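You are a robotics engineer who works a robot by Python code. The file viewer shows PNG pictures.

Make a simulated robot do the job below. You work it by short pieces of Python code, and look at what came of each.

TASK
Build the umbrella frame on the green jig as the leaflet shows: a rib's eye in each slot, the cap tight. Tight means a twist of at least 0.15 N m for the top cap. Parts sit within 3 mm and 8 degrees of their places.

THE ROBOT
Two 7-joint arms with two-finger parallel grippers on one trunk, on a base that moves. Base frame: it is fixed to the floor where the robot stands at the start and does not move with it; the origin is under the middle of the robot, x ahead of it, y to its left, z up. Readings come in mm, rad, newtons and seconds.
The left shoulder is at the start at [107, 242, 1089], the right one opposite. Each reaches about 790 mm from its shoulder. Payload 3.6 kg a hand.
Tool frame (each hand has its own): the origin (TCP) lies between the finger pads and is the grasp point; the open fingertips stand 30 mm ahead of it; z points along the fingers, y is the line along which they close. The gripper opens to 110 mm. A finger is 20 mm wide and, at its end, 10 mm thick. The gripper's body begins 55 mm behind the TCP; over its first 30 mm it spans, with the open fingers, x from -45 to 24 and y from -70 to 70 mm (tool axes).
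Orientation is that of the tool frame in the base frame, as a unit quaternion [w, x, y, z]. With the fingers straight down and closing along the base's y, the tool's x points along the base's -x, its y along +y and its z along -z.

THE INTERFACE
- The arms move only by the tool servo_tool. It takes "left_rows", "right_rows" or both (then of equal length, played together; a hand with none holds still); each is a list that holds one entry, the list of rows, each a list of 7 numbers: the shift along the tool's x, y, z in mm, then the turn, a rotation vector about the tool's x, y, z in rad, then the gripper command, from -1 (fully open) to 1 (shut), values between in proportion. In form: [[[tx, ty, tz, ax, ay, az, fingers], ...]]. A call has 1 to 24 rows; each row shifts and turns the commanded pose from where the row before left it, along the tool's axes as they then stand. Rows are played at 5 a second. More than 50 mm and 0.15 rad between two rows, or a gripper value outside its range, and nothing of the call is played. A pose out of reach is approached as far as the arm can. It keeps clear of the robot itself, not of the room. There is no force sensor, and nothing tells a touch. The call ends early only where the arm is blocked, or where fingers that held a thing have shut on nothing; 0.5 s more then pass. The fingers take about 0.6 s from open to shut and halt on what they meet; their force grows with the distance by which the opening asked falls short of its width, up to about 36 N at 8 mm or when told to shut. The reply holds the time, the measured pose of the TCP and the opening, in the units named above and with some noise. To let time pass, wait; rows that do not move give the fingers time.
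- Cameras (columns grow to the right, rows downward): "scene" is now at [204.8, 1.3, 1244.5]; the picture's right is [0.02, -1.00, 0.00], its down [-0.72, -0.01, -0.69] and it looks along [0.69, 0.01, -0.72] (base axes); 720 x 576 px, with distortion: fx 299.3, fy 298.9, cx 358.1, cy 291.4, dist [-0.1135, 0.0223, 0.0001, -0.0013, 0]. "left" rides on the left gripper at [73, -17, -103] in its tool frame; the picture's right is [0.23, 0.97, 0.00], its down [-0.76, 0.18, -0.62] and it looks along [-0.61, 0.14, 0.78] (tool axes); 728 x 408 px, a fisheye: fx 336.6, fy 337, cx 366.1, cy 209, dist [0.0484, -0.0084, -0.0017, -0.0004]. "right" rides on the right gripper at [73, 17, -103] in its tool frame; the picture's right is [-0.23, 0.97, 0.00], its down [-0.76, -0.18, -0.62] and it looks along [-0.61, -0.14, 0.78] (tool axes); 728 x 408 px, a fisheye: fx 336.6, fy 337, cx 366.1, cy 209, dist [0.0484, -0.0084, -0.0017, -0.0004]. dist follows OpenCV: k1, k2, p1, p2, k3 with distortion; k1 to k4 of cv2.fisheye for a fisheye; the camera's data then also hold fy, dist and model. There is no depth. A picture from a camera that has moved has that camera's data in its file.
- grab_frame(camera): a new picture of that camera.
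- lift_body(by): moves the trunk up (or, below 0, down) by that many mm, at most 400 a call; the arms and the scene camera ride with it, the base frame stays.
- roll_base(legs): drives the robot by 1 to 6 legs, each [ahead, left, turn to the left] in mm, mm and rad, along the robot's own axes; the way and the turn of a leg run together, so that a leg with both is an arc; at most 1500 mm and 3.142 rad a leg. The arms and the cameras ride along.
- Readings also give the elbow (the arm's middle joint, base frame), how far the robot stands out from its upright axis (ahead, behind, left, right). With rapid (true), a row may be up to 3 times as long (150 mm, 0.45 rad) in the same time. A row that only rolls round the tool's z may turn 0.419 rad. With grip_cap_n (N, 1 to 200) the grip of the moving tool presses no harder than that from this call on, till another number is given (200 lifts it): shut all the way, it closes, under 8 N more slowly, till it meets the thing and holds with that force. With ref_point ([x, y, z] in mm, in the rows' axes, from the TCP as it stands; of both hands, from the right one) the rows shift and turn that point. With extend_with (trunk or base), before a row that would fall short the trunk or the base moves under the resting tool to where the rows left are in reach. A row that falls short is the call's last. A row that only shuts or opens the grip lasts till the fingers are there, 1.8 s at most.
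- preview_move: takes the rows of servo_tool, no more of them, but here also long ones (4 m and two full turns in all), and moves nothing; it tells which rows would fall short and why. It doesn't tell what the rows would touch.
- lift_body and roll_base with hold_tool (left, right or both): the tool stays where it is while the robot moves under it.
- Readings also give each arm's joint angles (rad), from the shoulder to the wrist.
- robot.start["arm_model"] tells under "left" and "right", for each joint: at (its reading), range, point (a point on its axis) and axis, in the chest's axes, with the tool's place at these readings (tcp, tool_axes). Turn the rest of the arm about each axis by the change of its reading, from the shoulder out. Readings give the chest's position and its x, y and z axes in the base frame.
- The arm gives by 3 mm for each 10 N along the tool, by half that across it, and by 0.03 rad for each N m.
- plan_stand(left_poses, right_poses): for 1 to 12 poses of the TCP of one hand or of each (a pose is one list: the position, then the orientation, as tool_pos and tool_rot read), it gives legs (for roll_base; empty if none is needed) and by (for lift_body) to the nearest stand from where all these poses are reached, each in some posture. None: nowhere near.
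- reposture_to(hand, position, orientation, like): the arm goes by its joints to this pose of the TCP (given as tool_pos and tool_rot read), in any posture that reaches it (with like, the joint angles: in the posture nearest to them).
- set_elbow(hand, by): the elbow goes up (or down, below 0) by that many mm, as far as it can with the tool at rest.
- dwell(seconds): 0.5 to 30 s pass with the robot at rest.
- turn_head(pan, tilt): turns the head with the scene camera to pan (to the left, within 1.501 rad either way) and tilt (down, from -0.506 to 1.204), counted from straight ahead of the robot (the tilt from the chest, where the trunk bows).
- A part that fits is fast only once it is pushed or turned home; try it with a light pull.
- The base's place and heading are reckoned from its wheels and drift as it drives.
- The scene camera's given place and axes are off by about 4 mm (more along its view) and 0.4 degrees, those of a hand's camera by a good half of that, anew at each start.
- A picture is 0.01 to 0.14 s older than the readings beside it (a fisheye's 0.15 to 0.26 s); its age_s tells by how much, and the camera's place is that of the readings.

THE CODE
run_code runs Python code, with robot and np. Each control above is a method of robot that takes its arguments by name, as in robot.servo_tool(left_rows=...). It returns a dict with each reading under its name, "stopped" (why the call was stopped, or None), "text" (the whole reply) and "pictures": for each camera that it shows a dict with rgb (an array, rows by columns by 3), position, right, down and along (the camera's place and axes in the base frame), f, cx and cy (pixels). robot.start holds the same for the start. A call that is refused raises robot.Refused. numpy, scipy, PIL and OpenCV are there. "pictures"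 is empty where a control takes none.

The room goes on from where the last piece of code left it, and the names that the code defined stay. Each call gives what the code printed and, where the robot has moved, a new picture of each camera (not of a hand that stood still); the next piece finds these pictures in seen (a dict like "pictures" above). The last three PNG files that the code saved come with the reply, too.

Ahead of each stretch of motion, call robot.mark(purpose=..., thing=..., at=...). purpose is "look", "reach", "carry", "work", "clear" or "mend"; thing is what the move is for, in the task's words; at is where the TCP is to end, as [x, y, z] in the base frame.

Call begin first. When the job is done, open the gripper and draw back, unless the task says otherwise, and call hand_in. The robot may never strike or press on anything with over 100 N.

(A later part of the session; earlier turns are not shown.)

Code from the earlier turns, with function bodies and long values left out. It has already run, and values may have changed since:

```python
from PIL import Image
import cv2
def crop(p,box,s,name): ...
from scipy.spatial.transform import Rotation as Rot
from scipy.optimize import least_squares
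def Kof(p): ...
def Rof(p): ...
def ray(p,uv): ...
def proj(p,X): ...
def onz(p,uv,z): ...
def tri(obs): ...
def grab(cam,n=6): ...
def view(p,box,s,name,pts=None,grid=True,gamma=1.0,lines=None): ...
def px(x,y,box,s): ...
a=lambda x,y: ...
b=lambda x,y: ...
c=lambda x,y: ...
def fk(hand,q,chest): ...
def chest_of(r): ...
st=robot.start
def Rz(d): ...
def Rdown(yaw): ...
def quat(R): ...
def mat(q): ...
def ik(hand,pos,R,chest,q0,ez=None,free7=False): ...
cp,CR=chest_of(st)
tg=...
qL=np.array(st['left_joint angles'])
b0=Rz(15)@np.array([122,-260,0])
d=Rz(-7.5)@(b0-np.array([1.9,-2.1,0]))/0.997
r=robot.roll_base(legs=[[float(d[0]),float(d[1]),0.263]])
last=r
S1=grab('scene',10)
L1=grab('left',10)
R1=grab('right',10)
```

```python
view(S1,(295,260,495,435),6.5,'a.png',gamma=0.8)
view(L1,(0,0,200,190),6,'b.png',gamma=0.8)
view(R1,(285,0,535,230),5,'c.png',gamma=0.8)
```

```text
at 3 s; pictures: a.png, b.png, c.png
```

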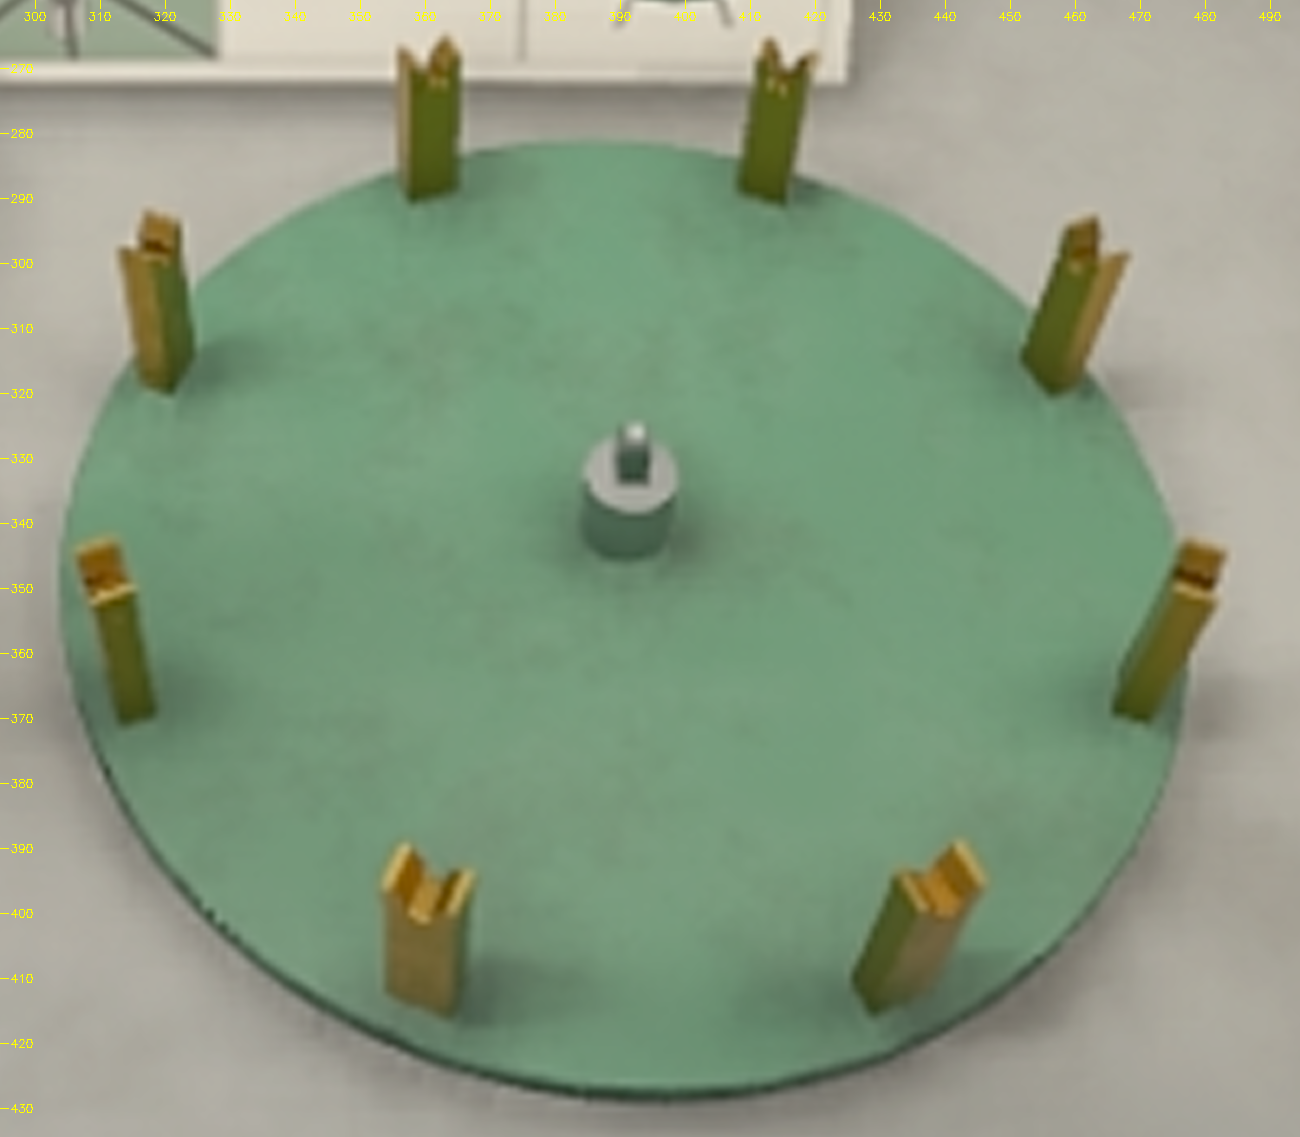

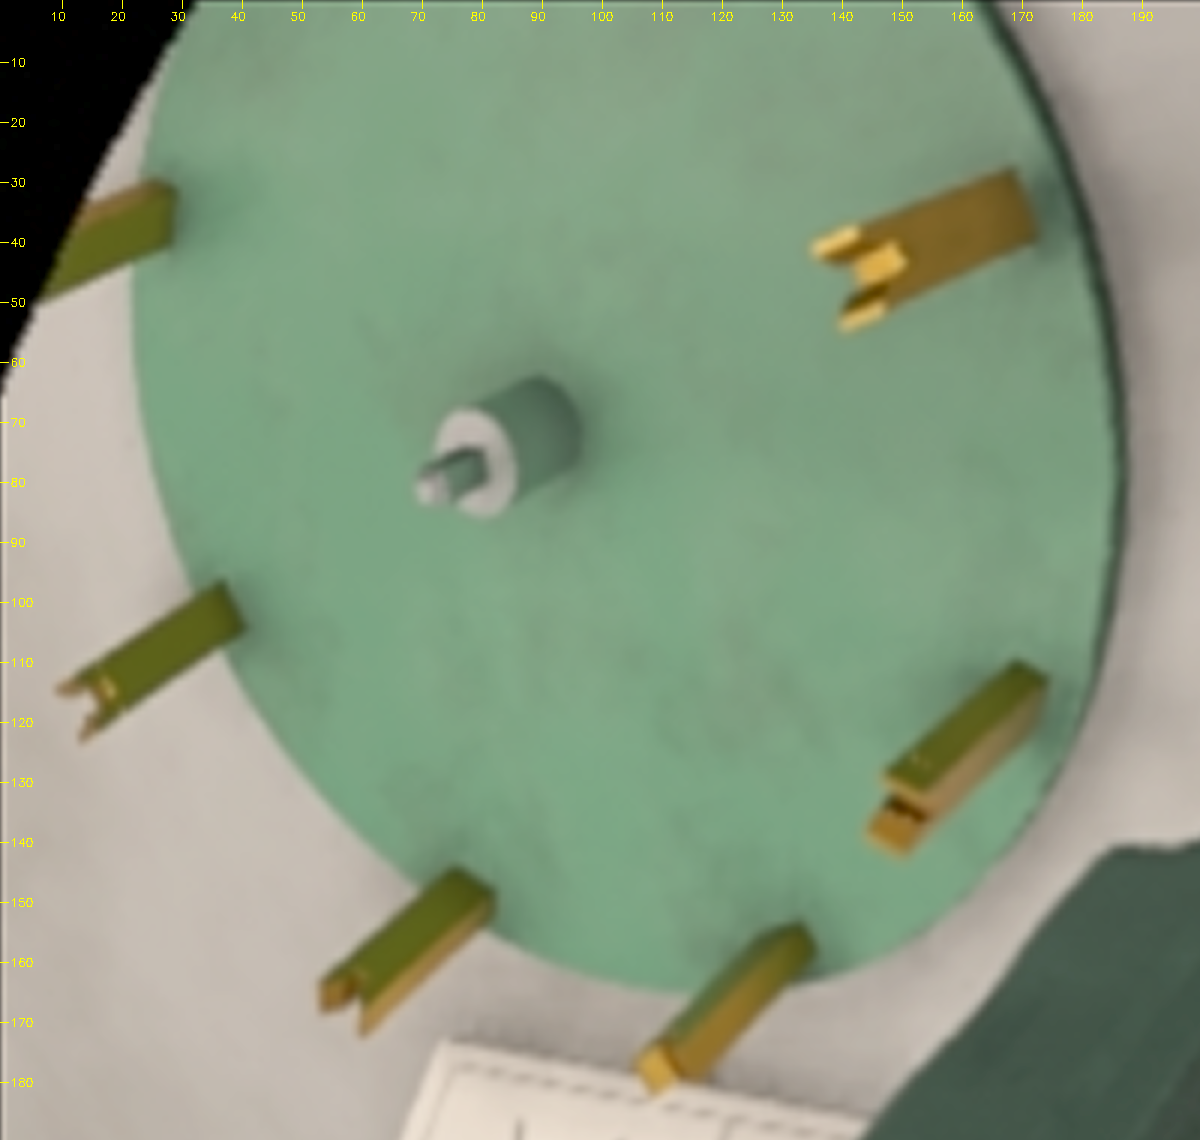

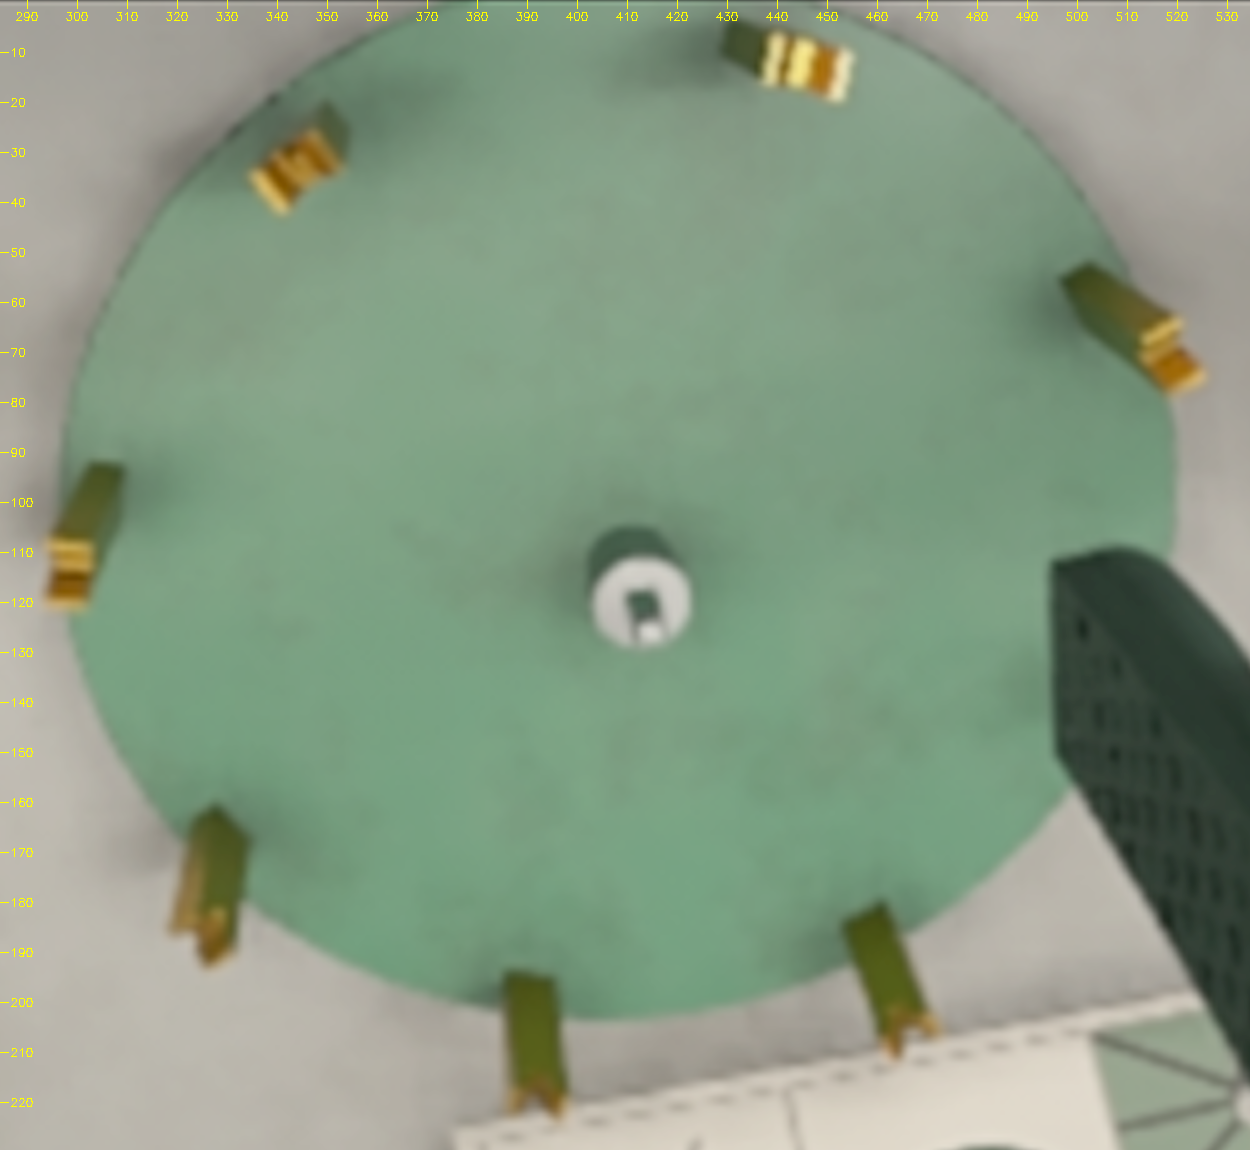

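```python
PICS={'S1':('scene',S1),'L1':('left',L1),'R1':('right',R1)}
OBS=[]
def add(pn,box,s,d,sig=0.4):
    for k,v in d.items(): OBS.append((pn,k,np.array(px(v[0],v[1],box,s)),sig))
B=lambda k,a,b:('B',k,a,b)
add('S1',(295,260),6.5,{B(0,-1,1):(738,191),B(0,-1,-1):(787,205),B(1,-1,1):(409,202),B(1,-1,-1):(459,189),B(2,-1,-1):(194,357),B(2,-1,1):(172,394),B(2,1,1):(141,386),B(3,-1,1):(157,715),B(3,1,1):(121,726),B(4,1,-1):(388,997),B(4,1,1):(452,1018),B(5,1,-1):(873,1017),B(5,1,1):(937,996),B(5,-1,-1):(852,981),B(6,-1,-1):(1113,713),B(6,1,-1):(1149,723),B(7,-1,1):(1020,359),B(7,-1,-1):(1052,396),B(7,1,-1):(1082,387),('C','sh'):(631,474),('C','pin'):(633,431)})
add('R1',(285,0),5,{B(0,-1,-1):(504,970),B(0,-1,1):(555,977),B(1,-1,-1):(842,923),B(1,-1,1):(884,900),B(7,-1,-1):(216,803),B(7,-1,1):(249,838),B(6,-1,-1):(126,464),B(6,1,-1):(91,461),B(3,-1,1):(1060,279),B(3,1,1):(1090,260),('G',4):(800,61),('G',5):(303,167),('C','sh'):(642,602),('C','pin'):(647,632)})
add('L1',(0,0),6,{B(3,1,1):(1015,167),B(3,1,-1):(1040,240),('G',3):(880,262),B(2,-1,1):(1017,658),B(2,1,1):(1049,679),B(0,-1,-1):(456,866),B(0,-1,1):(494,889),B(7,-1,-1):(224,579),B(7,-1,1):(246,627),B(6,-1,-1):(179,191),B(6,-1,1):(173,243),('C','sh'):(476,463),('C','pin'):(428,490)})
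add('S1',(100,260),6.5,dict(eye1=(122,586),eye2=(211,578),eye3=(297,582),eye4=(387,584),eye5=(477,588),eye6=(568,592),eye8=(755,595),band1=(279,329),band2=(362,322),band3=(443,325),band4=(521,323),band5=(606,328),band6=(690,328),band8=(857,328),band7=(520,266),stud=(937,472),bNR=(1072,736),bNL=(48,690),bFR=(1224,97),washer=(1112,131)),0.5)
add('L1',(215,20),4.8,dict(eye1=(1161,366),eye2=(1051,353),eye3=(944,326),eye4=(834,299),eye5=(721,274),eye6=(606,251),eye8=(377,207),eye7=(693,981),band1=(1036,688),band2=(938,680),band3=(839,659),band4=(741,644),band5=(640,623),band6=(538,601),band8=(331,564),band7=(758,720),stud=(116,300),bNR=(70,40),bNL=(1259,281),bFR=(54,843),washer=(131,807)),0.5)
add('R1',(545,25),6.5,dict(eye2=(959,213),eye3=(888,215),eye4=(818,215),eye5=(739,216),eye6=(656,218),eye8=(477,231),band2=(900,561),band4=(765,576),band5=(686,584),band6=(606,595),band8=(436,620),band7=(771,651),stud=(353,384),bNR=(99,108)),0.5)
CAL={c:np.zeros(6) for c in ('scene','left','right')}
JP=dict(x=680.,y=-133.,th=-6.5,R=128.,a=4.,b=7.,z0=816.,zg=862.,sh=840.,pin=855.,zt=872.,bt=8.)
PTS={}
def cal(p,cam,c=None):
    c=CAL[cam] if c is None else c
    R=Rof(p); q=dict(p); q['position']=p['position']+R@c[:3]; R2=R@Rot.from_rotvec(c[3:6]).as_matrix()
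    q['right'],q['down'],q['along']=R2.T; return q
def jigpt(k,J):
    c=np.array([J['x'],J['y'],0])
    if k[0]=='C': return c+[0,0,J[k[1]]]
    R=Rz(J['th']+45*k[1])
    if k[0]=='B': return c+R@[J['R']+k[2]*J['a'],k[3]*J['b'],J['z0']]
    if k[0]=='T': return c+R@[J['R']+k[2]*J['a'],k[3]*J['bt'],J['zt']]
    if k[0]=='G': return c+R@[J['R'],0,J['zg']]
def bundle(verbose=True):
    global PO
    names=sorted({o[1] for o in OBS if isinstance(o[1],str)})
    names=[n for n in names if sum(o[1]==n for o in OBS)>1]
    for n in names:
        if n not in PTS: PTS[n]=tri([(PICS[o[0]][1],o[2]) for o in OBS if o[1]==n])[0]
    cams=list(CAL); jk=list(JP); pn=list(PICS)
    j0=np.array([JP[k] for k in jk])
    x0=np.r_[np.concatenate([CAL[c] for c in cams]),j0,np.concatenate([PTS[n] for n in names]),np.zeros(6*len(pn))]
    ob={p:[o for o in OBS if o[0]==p and (not isinstance(o[1],str) or o[1] in names)] for p in pn}
    def un(x):
        C={c:x[6*i:6*i+6] for i,c in enumerate(cams)}; J=dict(zip(jk,x[18:18+len(jk)])); o=18+len(jk)
        Pp={n:x[o+3*i:o+3*i+3] for i,n in enumerate(names)}; o+=3*len(names)
        return C,J,Pp,{p:x[o+6*i:o+6*i+6] for i,p in enumerate(pn)}
    def f(x,rep=False):
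        C,J,Pp,D=un(x); res=[]
        for p in pn:
            cam,pic=PICS[p]
            if ob[p]:
                q=cal(pic,cam,C[cam]+D[p])
                X=np.array([Pp[o[1]] if isinstance(o[1],str) else jigpt(o[1],J) for o in ob[p]])
                e=proj(q,X)-np.array([o[2] for o in ob[p]])
                res.append((e/np.array([o[3] for o in ob[p]])[:,None]).ravel())
                if rep: print(p,'rms %.2f'%np.sqrt((e**2).mean()),[(o[1],ee.round(1)) for o,ee in zip(ob[p],e) if np.abs(ee).max()>1.2],D[p][:3],np.degrees(D[p][3:]))
            res.append(D[p]/np.array([.2,.2,.2,.001,.001,.001]))
        for c in cams: res.append(C[c]/(np.array([3,3,4,.005,.005,.005])*(1 if c=='scene' else 0.6)))
        res.append((x[18:18+len(jk)]-j0)/100)
        return np.concatenate(res)
    s=least_squares(f,x0,loss='soft_l1',f_scale=2,x_scale='jac')
    C,J,Pp,PO=un(s.x); CAL.update(C);JP.update(J);PTS.update(Pp)
    if verbose:
        f(s.x,True)
        for c in cams: print(c,C[c][:3],np.degrees(C[c][3:]))
        print({k:round(float(v),2) for k,v in J.items()})
        for n in names: print(n,Pp[n],Rz(-15)@Pp[n])
bundle()
```

```text
S1 rms 0.26 [] [ 0.01 -0.01  0.01] [0.01 0.   0.01]
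L1 rms 0.20 [] [ 0.01 -0.   -0.01] [0.01 0.   0.01]
R1 rms 0.26 [] [-0. -0. -0.] [-0.    0.   -0.01]
scene [ 1.68 -1.3   4.16] [0.16 0.03 0.18]
left [ 0.64 -0.09 -1.05] [0.14 0.01 0.12]
right [-0.01 -0.35 -0.09] [-0.03  0.03 -0.11]
{'x': 686.21, 'y': -141.68, 'th': -7.78, 'R': 135.32, 'a': 4.53, 'b': 7.41, 'z0': 817.21, 'zg': 862.95, 'sh': 840.07, 'pin': 856.69, 'zt': 872.0, 'bt': 8.0}
bFR [787.71  94.69 823.02] [ 785.38 -112.41  823.02]
bNL [499.28 300.69 825.93] [560.09 161.22 825.93]
bNR [569.95  37.67 822.07] [ 560.28 -111.13  822.07]
band1 [607.83 305.13 845.91] [666.09 137.41 845.91]
band2 [617.78 283.08 845.35] [669.99 113.54 845.35]
band3 [624.15 259.24 844.33] [669.98  88.87 844.33]
band4 [630.5  236.07 845.84] [670.12  64.84 845.84]
band5 [637.3  212.72 843.89] [670.64  40.53 843.89]
band6 [643.53 188.82 843.6 ] [670.47  15.83 843.6 ]
band7 [648.03 249.89 845.3 ] [690.62  73.65 845.3 ]
band8 [655.85 140.84 844.62] [669.96 -33.71 844.62]
eye1 [525.22 285.21 843.97] [581.14 139.55 843.97]
eye2 [534.78 261.91 844.78] [584.34 114.57 844.78]
eye3 [541.26 238.52 844.03] [584.55  90.31 844.03]
eye4 [547.32 214.54 844.54] [584.19  65.57 844.54]
eye5 [553.62 190.83 844.02] [584.15  41.04 844.02]
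eye6 [559.9  166.99 843.85] [584.04  16.38 843.85]
eye8 [572.39 119.31 844.21] [583.77 -32.91 844.21]
stud [603.85  78.43 869.66] [603.57 -80.53 869.66]
washer [753.66 114.24 835.56] [757.55 -84.72 835.56]
at 3 s; pictures: none, as the robot has not moved
```

```python
from scipy.spatial.transform import Slerp
TY=14.8
def W(u,v,z): return Rz(TY)@np.array([u,v,z],float)
def UV(p): return np.array(p)@Rz(TY)
def gcmd(w): return float(np.clip(1-2*w/110.,-1,1))
GR={'left':-1.,'right':-1.}
def pose(h='left',r=None):
    r=r or last; return np.array(r[h+'_tool_pos'],float),mat(r[h+'_tool_rot'])
def yawof(R): return np.degrees(np.arctan2(-R[0,1],R[1,1]))
def dense(h,wps,blend=25):
    # wps: list of (pos,R); corners are rounded; rotation is spread over its segment
    p,R=pose(h); Ps=[p]+[np.array(w[0],float) for w in wps]; Rs=[R]+[w[1] for w in wps]
    L=[max(np.linalg.norm(Ps[i+1]-Ps[i]),np.linalg.norm(Rot.from_matrix(Rs[i].T@Rs[i+1]).as_rotvec())*280,1e-3) for i in range(len(wps))]
    s=np.r_[0,np.cumsum(L)]; t=np.linspace(0,s[-1],600)
    lin=lambda tt:np.array([np.interp(tt,s,np.array(Ps)[:,k]) for k in range(3)]).T
    X=lin(t)
    for i in range(1,len(wps)):
        b=min(blend,L[i-1]*0.5,L[i]*0.5); m=np.abs(t-s[i])<b; a=((t[m]-s[i]+b)/(2*b))[:,None]
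        X[m]=(1-a)**2*lin(s[i]-b)+2*a*(1-a)*Ps[i]+a**2*lin(s[i]+b)
    return t,X,Slerp(s,Rot.from_matrix(Rs))
def prof(n):
    if n<=2: w=np.ones(n)
    else: w=np.minimum(1,np.minimum((np.arange(n)+1)/2.2,(n-np.arange(n)-0.3)/2.7))
    return np.r_[0,np.cumsum(w)]/w.sum()
def mkrows(h,wps,n,g=None,blend=25,gspan=(0,1)):
    t,X,sl=dense(h,wps,blend); tt=np.clip(prof(n)*t[-1],0,t[-1])
    Pq=np.array([np.interp(tt,t,X[:,k]) for k in range(3)]).T; Rq=sl(tt).as_matrix()
    g1=GR[h] if g is None else g; rows=[]
    for i in range(n):
        a=np.clip(((i+1)/n-gspan[0])/(gspan[1]-gspan[0]),0,1)
        rows.append([float(v) for v in np.r_[Rq[i].T@(Pq[i+1]-Pq[i]),Rot.from_matrix(Rq[i].T@Rq[i+1]).as_rotvec(),GR[h]+(g1-GR[h])*a]])
    return rows
def nrows(h,wps,step,blend=25):
    for n in range(1,200):
        r=np.array(mkrows(h,wps,n,None,blend))
        if np.linalg.norm(r[:,:3],axis=1).max()<=step and np.linalg.norm(r[:,3:6],axis=1).max()<=0.148: return n
LOG=[]
def play(rows):
    global last
    n=len(next(iter(rows.values())))
    for i in range(0,n,24):
        last=robot.servo_tool(**{h+'_rows':[r[i:i+24]] for h,r in rows.items()})
        for h,r in rows.items(): GR[h]=r[i:i+24][-1][6]
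        if last['stopped']: print('STOPPED',last['text']); return False
    return True
def show(h='left'):
    p,R=pose(h); print(h,'t',last['time_s'],'pos',p,'uv',UV(p),'yaw %.2f'%yawof(R),'z',R[:,2].round(3).tolist(),'gap',last[h+'_finger_gap'],'q',np.array(last[h+'_joint angles']),'elbow',last[h+'_elbow'])
def go(wps,g=None,step=40,h='left',blend=25,gspan=(0,1),pv=False):
    n=nrows(h,wps,step,blend); rows=mkrows(h,wps,n,g,blend,gspan)
    if pv: print(n,robot.preview_move(**{h+'_rows':[rows[:24]]})['text']); return
    ok=play({h:rows}); show(h); return ok
def mark(pu,th,at): robot.mark(purpose=pu,thing=th,at=[float(v) for v in at])
hub0=PTS['stud'].copy()
wl=[(np.r_[hub0[:2],912],Rdown(TY))]
wr=[(W(500,-650,1119),Rdown(TY-55))]
go(wl,pv=True); go(wr,h='right',pv=True)
n=max(nrows('left',wl,40),nrows('right',wr,40))
mark('reach','hub (the slotted notch)',np.r_[hub0[:2],870])
play({'left':mkrows('left',wl,n,gcmd(46)),'right':mkrows('right',wr,n)}); show(); show('right')
```

```text
7 every row is in reach
10 every row is in reach
left t 5.8 pos [604.   78.  912.8] uv [603.89 -78.88 912.8 ] yaw 14.59 z [-0.004, 0.003, -1.0] gap 45.8 q [ 1.91  0.78 -1.63  1.99  2.23 -1.88  1.81] elbow [419.2, 295.3, 1109.5]
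right t 5.8 pos [ 649.6 -499.3 1119.4] uv [ 500.5  -648.67 1119.4 ] yaw -39.88 z [0.0, 0.0, -1.0] gap 110.2 q [ 2.91  1.31 -2.04  1.98 -2.21  2.68 -2.62] elbow [484.0, -694.9, 1177.5]
at 6 s; pictures: scene, right, left
```

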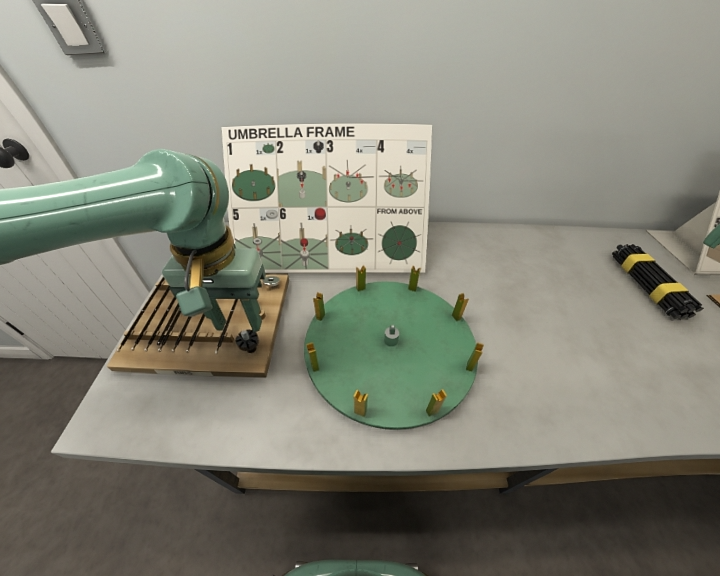

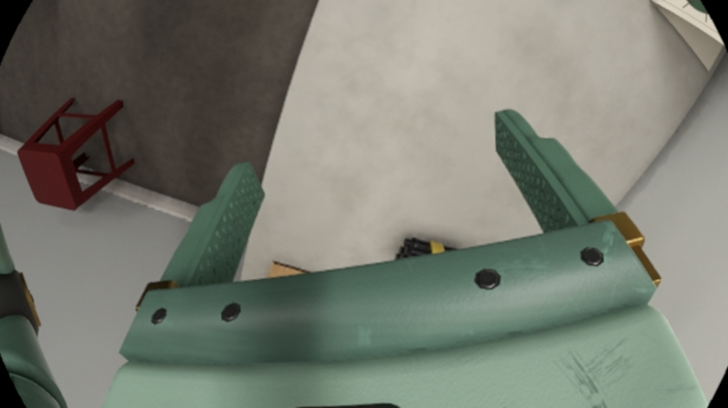

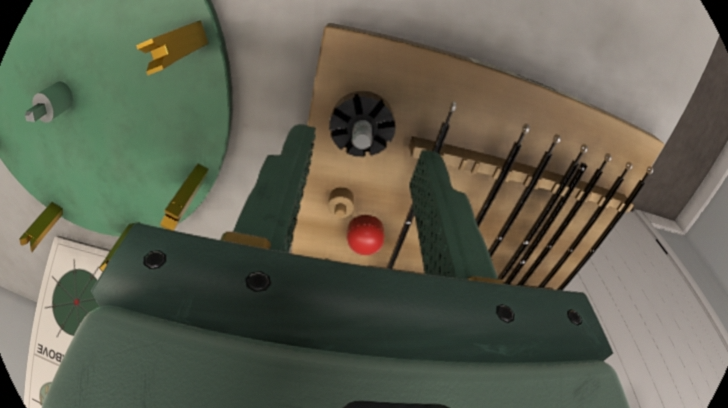

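```python
S2=grab('scene',10);L2=grab('left',12)
view(S2,(218,120,438,278),6,'a.png',grid=False)
view(L2,(290,80,470,265),6.5,'b.png',gamma=0.6)
view(L2,(480,110,670,260),6.5,'c.png',gamma=0.6)
```

```text
at 6 s; pictures: a.png, b.png, c.png
```

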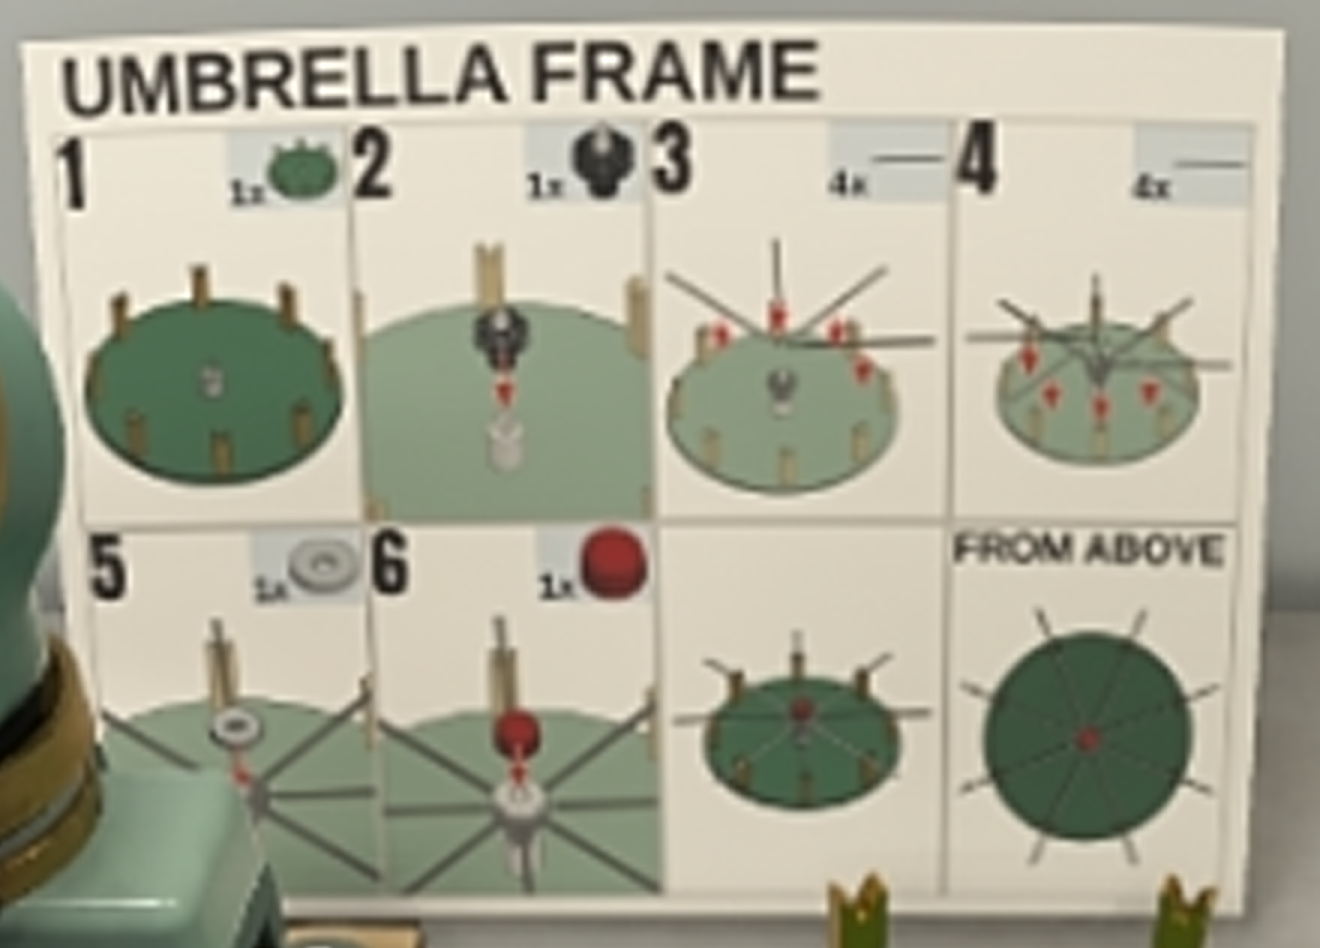

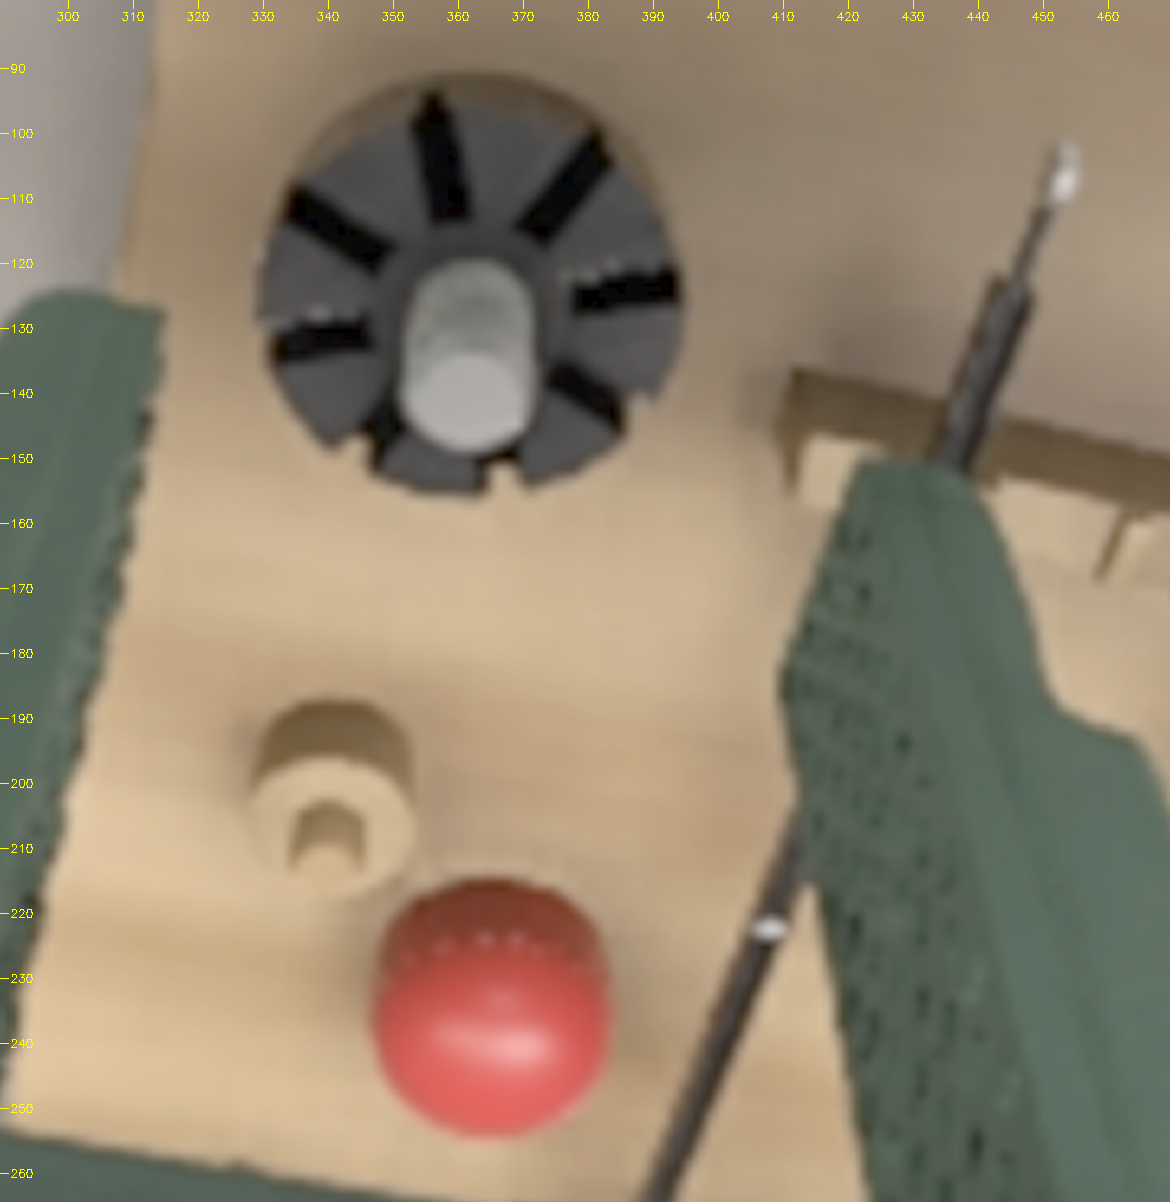

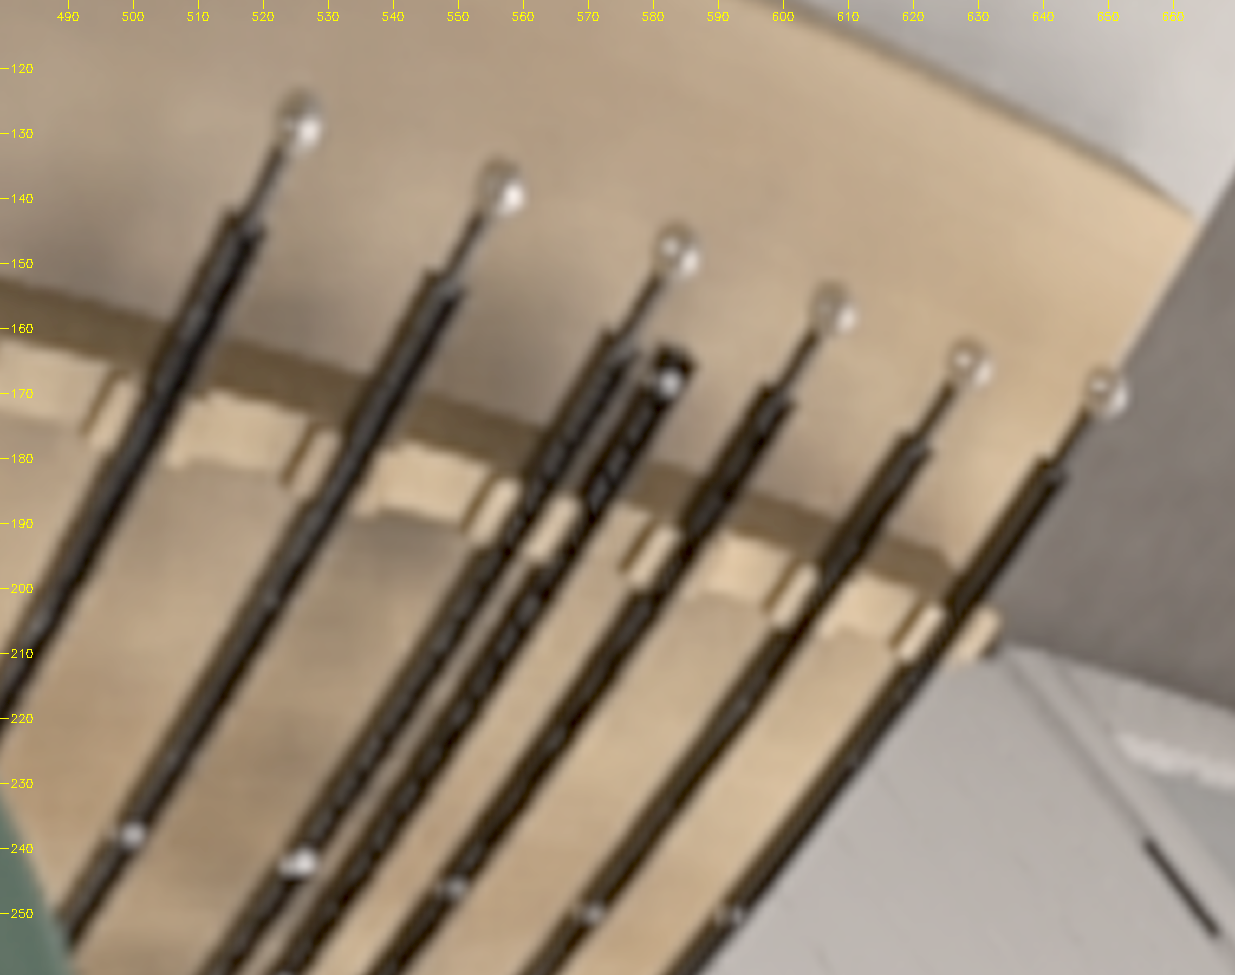

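```python
view(L2,(10,10,240,260),5,'a.png',gamma=0.7)
view(L2,(15,70,85,135),14,'b.png',gamma=0.7)
view(L2,(322,85,402,165),13,'c.png',gamma=0.5)
```

```text
at 6 s; pictures: a.png, b.png, c.png
```

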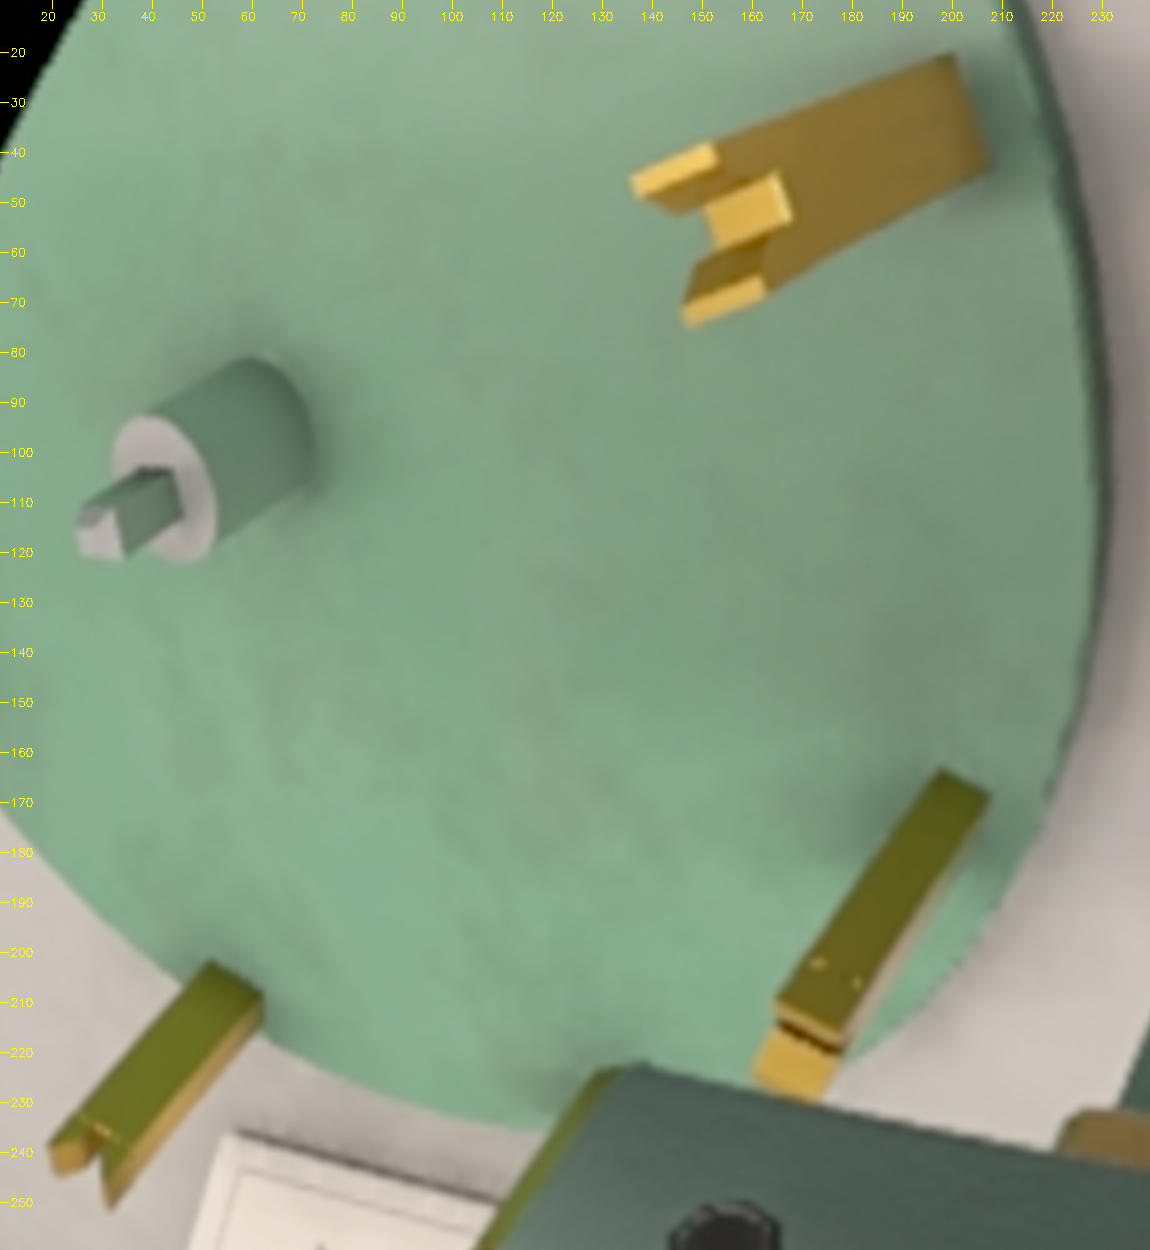

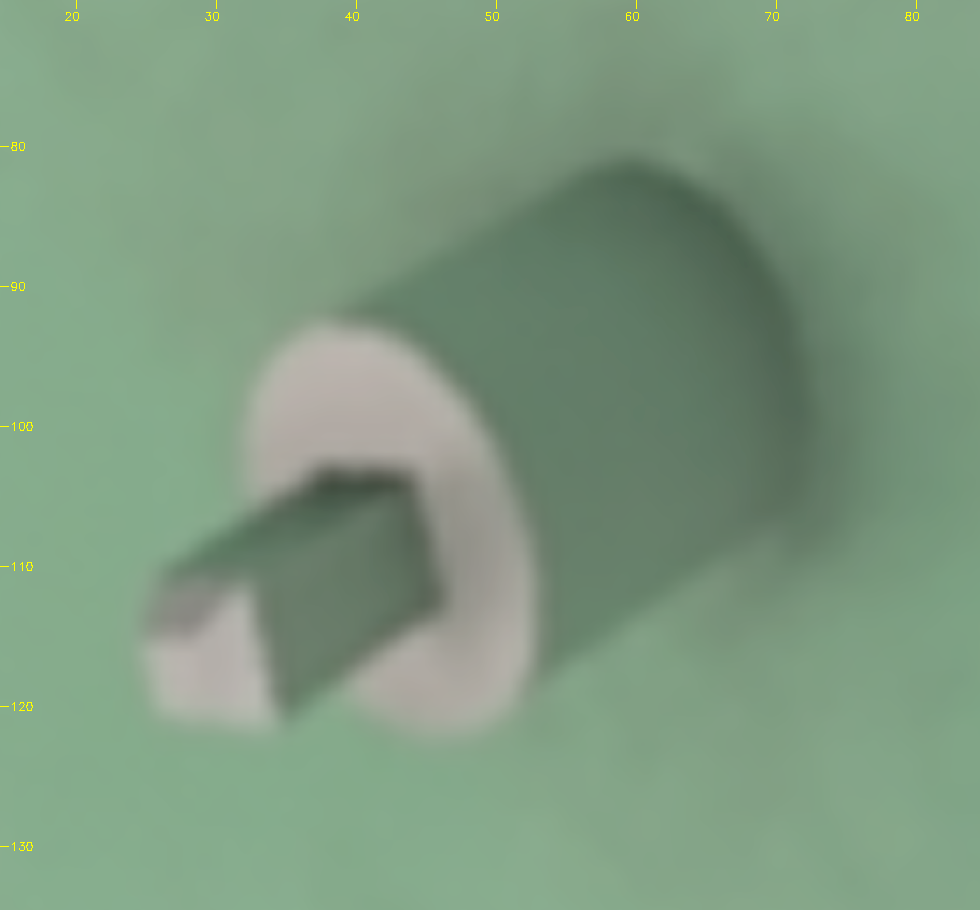

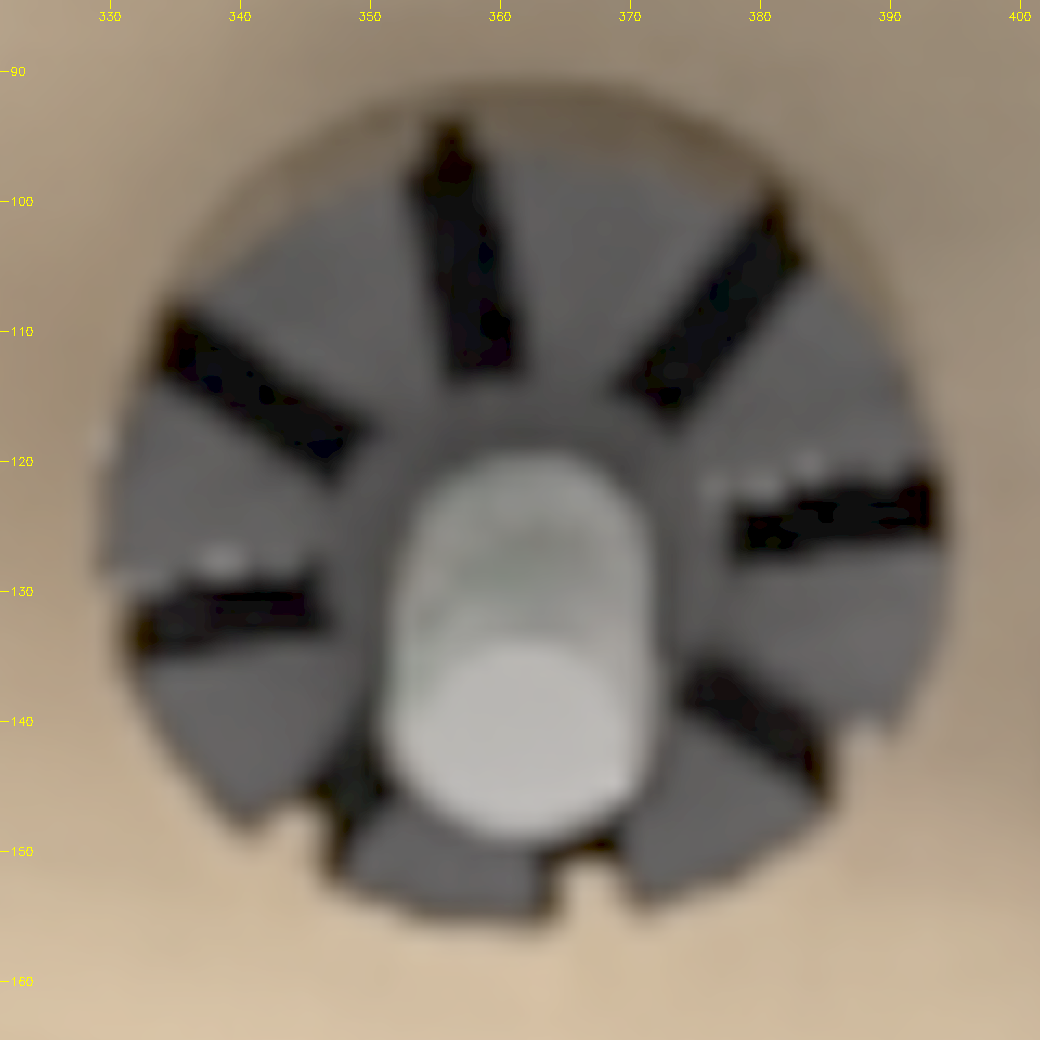

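```python
PICS['L2']=('left',L2)
add('L2',(10,10),5,{B(3,1,1):(953,51),B(3,1,-1):(993,168),('G',3):(749,210),B(2,-1,1):(941,766),B(2,1,1):(991,794),B(0,-1,-1):(210,959),B(0,-1,1):(262,994)})
add('L2',(15,70),14,{('C','sh'):(390,531),('C','pin'):(175,672)})
add('L2',(322,85),13,{'stud':(519,741)})
add('L2',(290,80),6.5,{'eye8':(1066,173),'band8':(769,929)},0.6)
add('L2',(480,110),6.5,{'eye6':(301,122),'eye5':(502,188),'eye4':(677,252),'eye3':(833,311),'eye2':(968,366),'eye1':(1106,393),'band5':(133,834),'band4':(300,862),'band3':(455,886),'band2':(592,913),'band1':(732,915)},0.6)
bundle()
def ortho(p,c,half,s,name,yaw=None,gamma=0.6,lines=None,st=5,ret=False):
    # top view on the plane z=c[2]; up = +u(yaw), left = +v
    yaw=TY if yaw is None else yaw
    hx,hy=(half,half) if np.isscalar(half) else half
    n,m=int(2*hx*s),int(2*hy*s); R=Rz(yaw)
    a,b=np.meshgrid(hx-(np.arange(n)+.5)/s,hy-(np.arange(m)+.5)/s,indexing='ij')
    X=np.array(c)+np.c_[a.ravel(),b.ravel(),0*a.ravel()]@R.T
    uv=proj(p,X).reshape(n,m,2).astype(np.float32)
    o=cv2.remap(p['rgb'],uv[...,0],uv[...,1],cv2.INTER_CUBIC)
    if ret: return o
    o=np.ascontiguousarray((255*(o/255.)**gamma).astype(np.uint8))
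    for i in range(-int(hx//st),int(hx//st)+1):
        y=int((hx-i*st)*s); cv2.putText(o,str(i*st),(2,y+4),0,0.4,(255,255,0),1)
        for j in range(-int(hy//st),int(hy//st)+1):
            x=int((hy-j*st)*s); cv2.circle(o,(x,y),3 if i==0 and j==0 else 1,(0,255,255),-1)
            if i==0: cv2.putText(o,str(j*st),(x-8,12),0,0.4,(255,255,0),1)
    for L in (lines or []):
        q=(np.array(L)-c)@R; cv2.polylines(o,[np.c_[(hy-q[:,1])*s,(hx-q[:,0])*s].round().astype(np.int32)],False,(255,0,255),1,cv2.LINE_AA)
    if name: Image.fromarray(o).save(name)
    return o
cL2=cal(L2,'left');cL1=cal(L1,'left');cR1=cal(R1,'right');cS1=cal(S1,'scene')
hub0=PTS['stud'].copy()
rowsI=[np.hstack([ortho(p,np.r_[hub0[:2],z],22,7,None) for p in (cL2,cL1,cR1,cS1)]) for z in (847,850,853)]
Image.fromarray(np.vstack(rowsI)).save('a.png')
ortho(cL2,np.r_[hub0[:2],850],22,22,'b.png',lines=[[np.r_[hub0[:2],850]+Rz(JP['th']+45*k)@[r,0,0] for r in (-21,21)] for k in range(4)])
ortho(cL2,np.r_[hub0[:2],842],(50,60),9,'c.png',st=10)
for q in [(319,465),(414,467),(447,610)]: print(UV(onz(cL2,px(*q,(15,70),14),JP['sh'])-jigpt(('C','sh'),JP)))
```

```text
S1 rms 0.27 [] [ 0.01 -0.    0.01] [0.01 0.   0.01]
L1 rms 0.23 [] [-0.07  0.01 -0.03] [ 0.03 -0.04 -0.01]
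R1 rms 0.28 [] [-0.02  0.    0.  ] [-0.   -0.   -0.01]
L2 rms 0.21 [] [ 0.1  -0.01  0.03] [-0.01  0.05  0.03]
scene [ 2.51 -0.53  3.21] [0.16 0.07 0.17]
left [ 2.55  0.32 -0.35] [0.1  0.06 0.16]
right [-1.34  0.01  0.21] [-0.04 -0.04 -0.12]
{'x': 688.7, 'y': -142.98, 'th': -7.79, 'R': 136.85, 'a': 4.56, 'b': 7.59, 'z0': 812.55, 'zg': 859.36, 'sh': 835.8, 'pin': 852.82, 'zt': 872.0, 'bt': 8.0}
bFR [791.64  96.11 818.23] [ 789.54 -112.06  818.23]
bNL [499.77 305.   820.56] [561.68 165.26 820.56]
bNR [571.15  38.43 817.34] [ 561.64 -110.71  817.34]
band1 [610.13 309.76 840.44] [669.51 141.29 840.44]
band2 [620.07 287.23 840.07] [673.28 116.96 840.07]
band3 [625.96 262.66 840.07] [672.61  91.7  840.07]
band4 [633.   239.65 839.83] [673.45  67.65 839.83]
band5 [639.41 215.69 839.18] [673.44  42.85 839.18]
band6 [645.8  191.47 838.76] [673.35  17.8  838.76]
band7 [650.47 253.43 840.28] [693.9   76.44 840.28]
band8 [658.2  142.84 839.94] [672.74 -32.39 839.94]
eye1 [525.97 288.97 839.67] [582.84 142.99 839.67]
eye2 [535.86 265.83 839.32] [586.41 118.08 839.32]
eye3 [542.2  241.87 839.08] [586.32  93.29 839.08]
eye4 [548.45 217.63 839.23] [586.09  68.26 839.23]
eye5 [554.66 193.49 839.19] [585.84  43.34 839.19]
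eye6 [561.03 169.34 839.15] [585.74  18.37 839.15]
eye8 [573.33 121.03 839.73] [585.11 -31.49 839.73]
stud [605.8   79.72 865.67] [605.79 -79.79 865.67]
washer [757.19 115.9  830.89] [761.39 -84.03 830.89]
[-3.33 -5.67  0.  ]
[-3.67  2.68  0.  ]
[4.67 2.88 0.  ]
at 6 s; pictures: a.png, b.png, c.png
```

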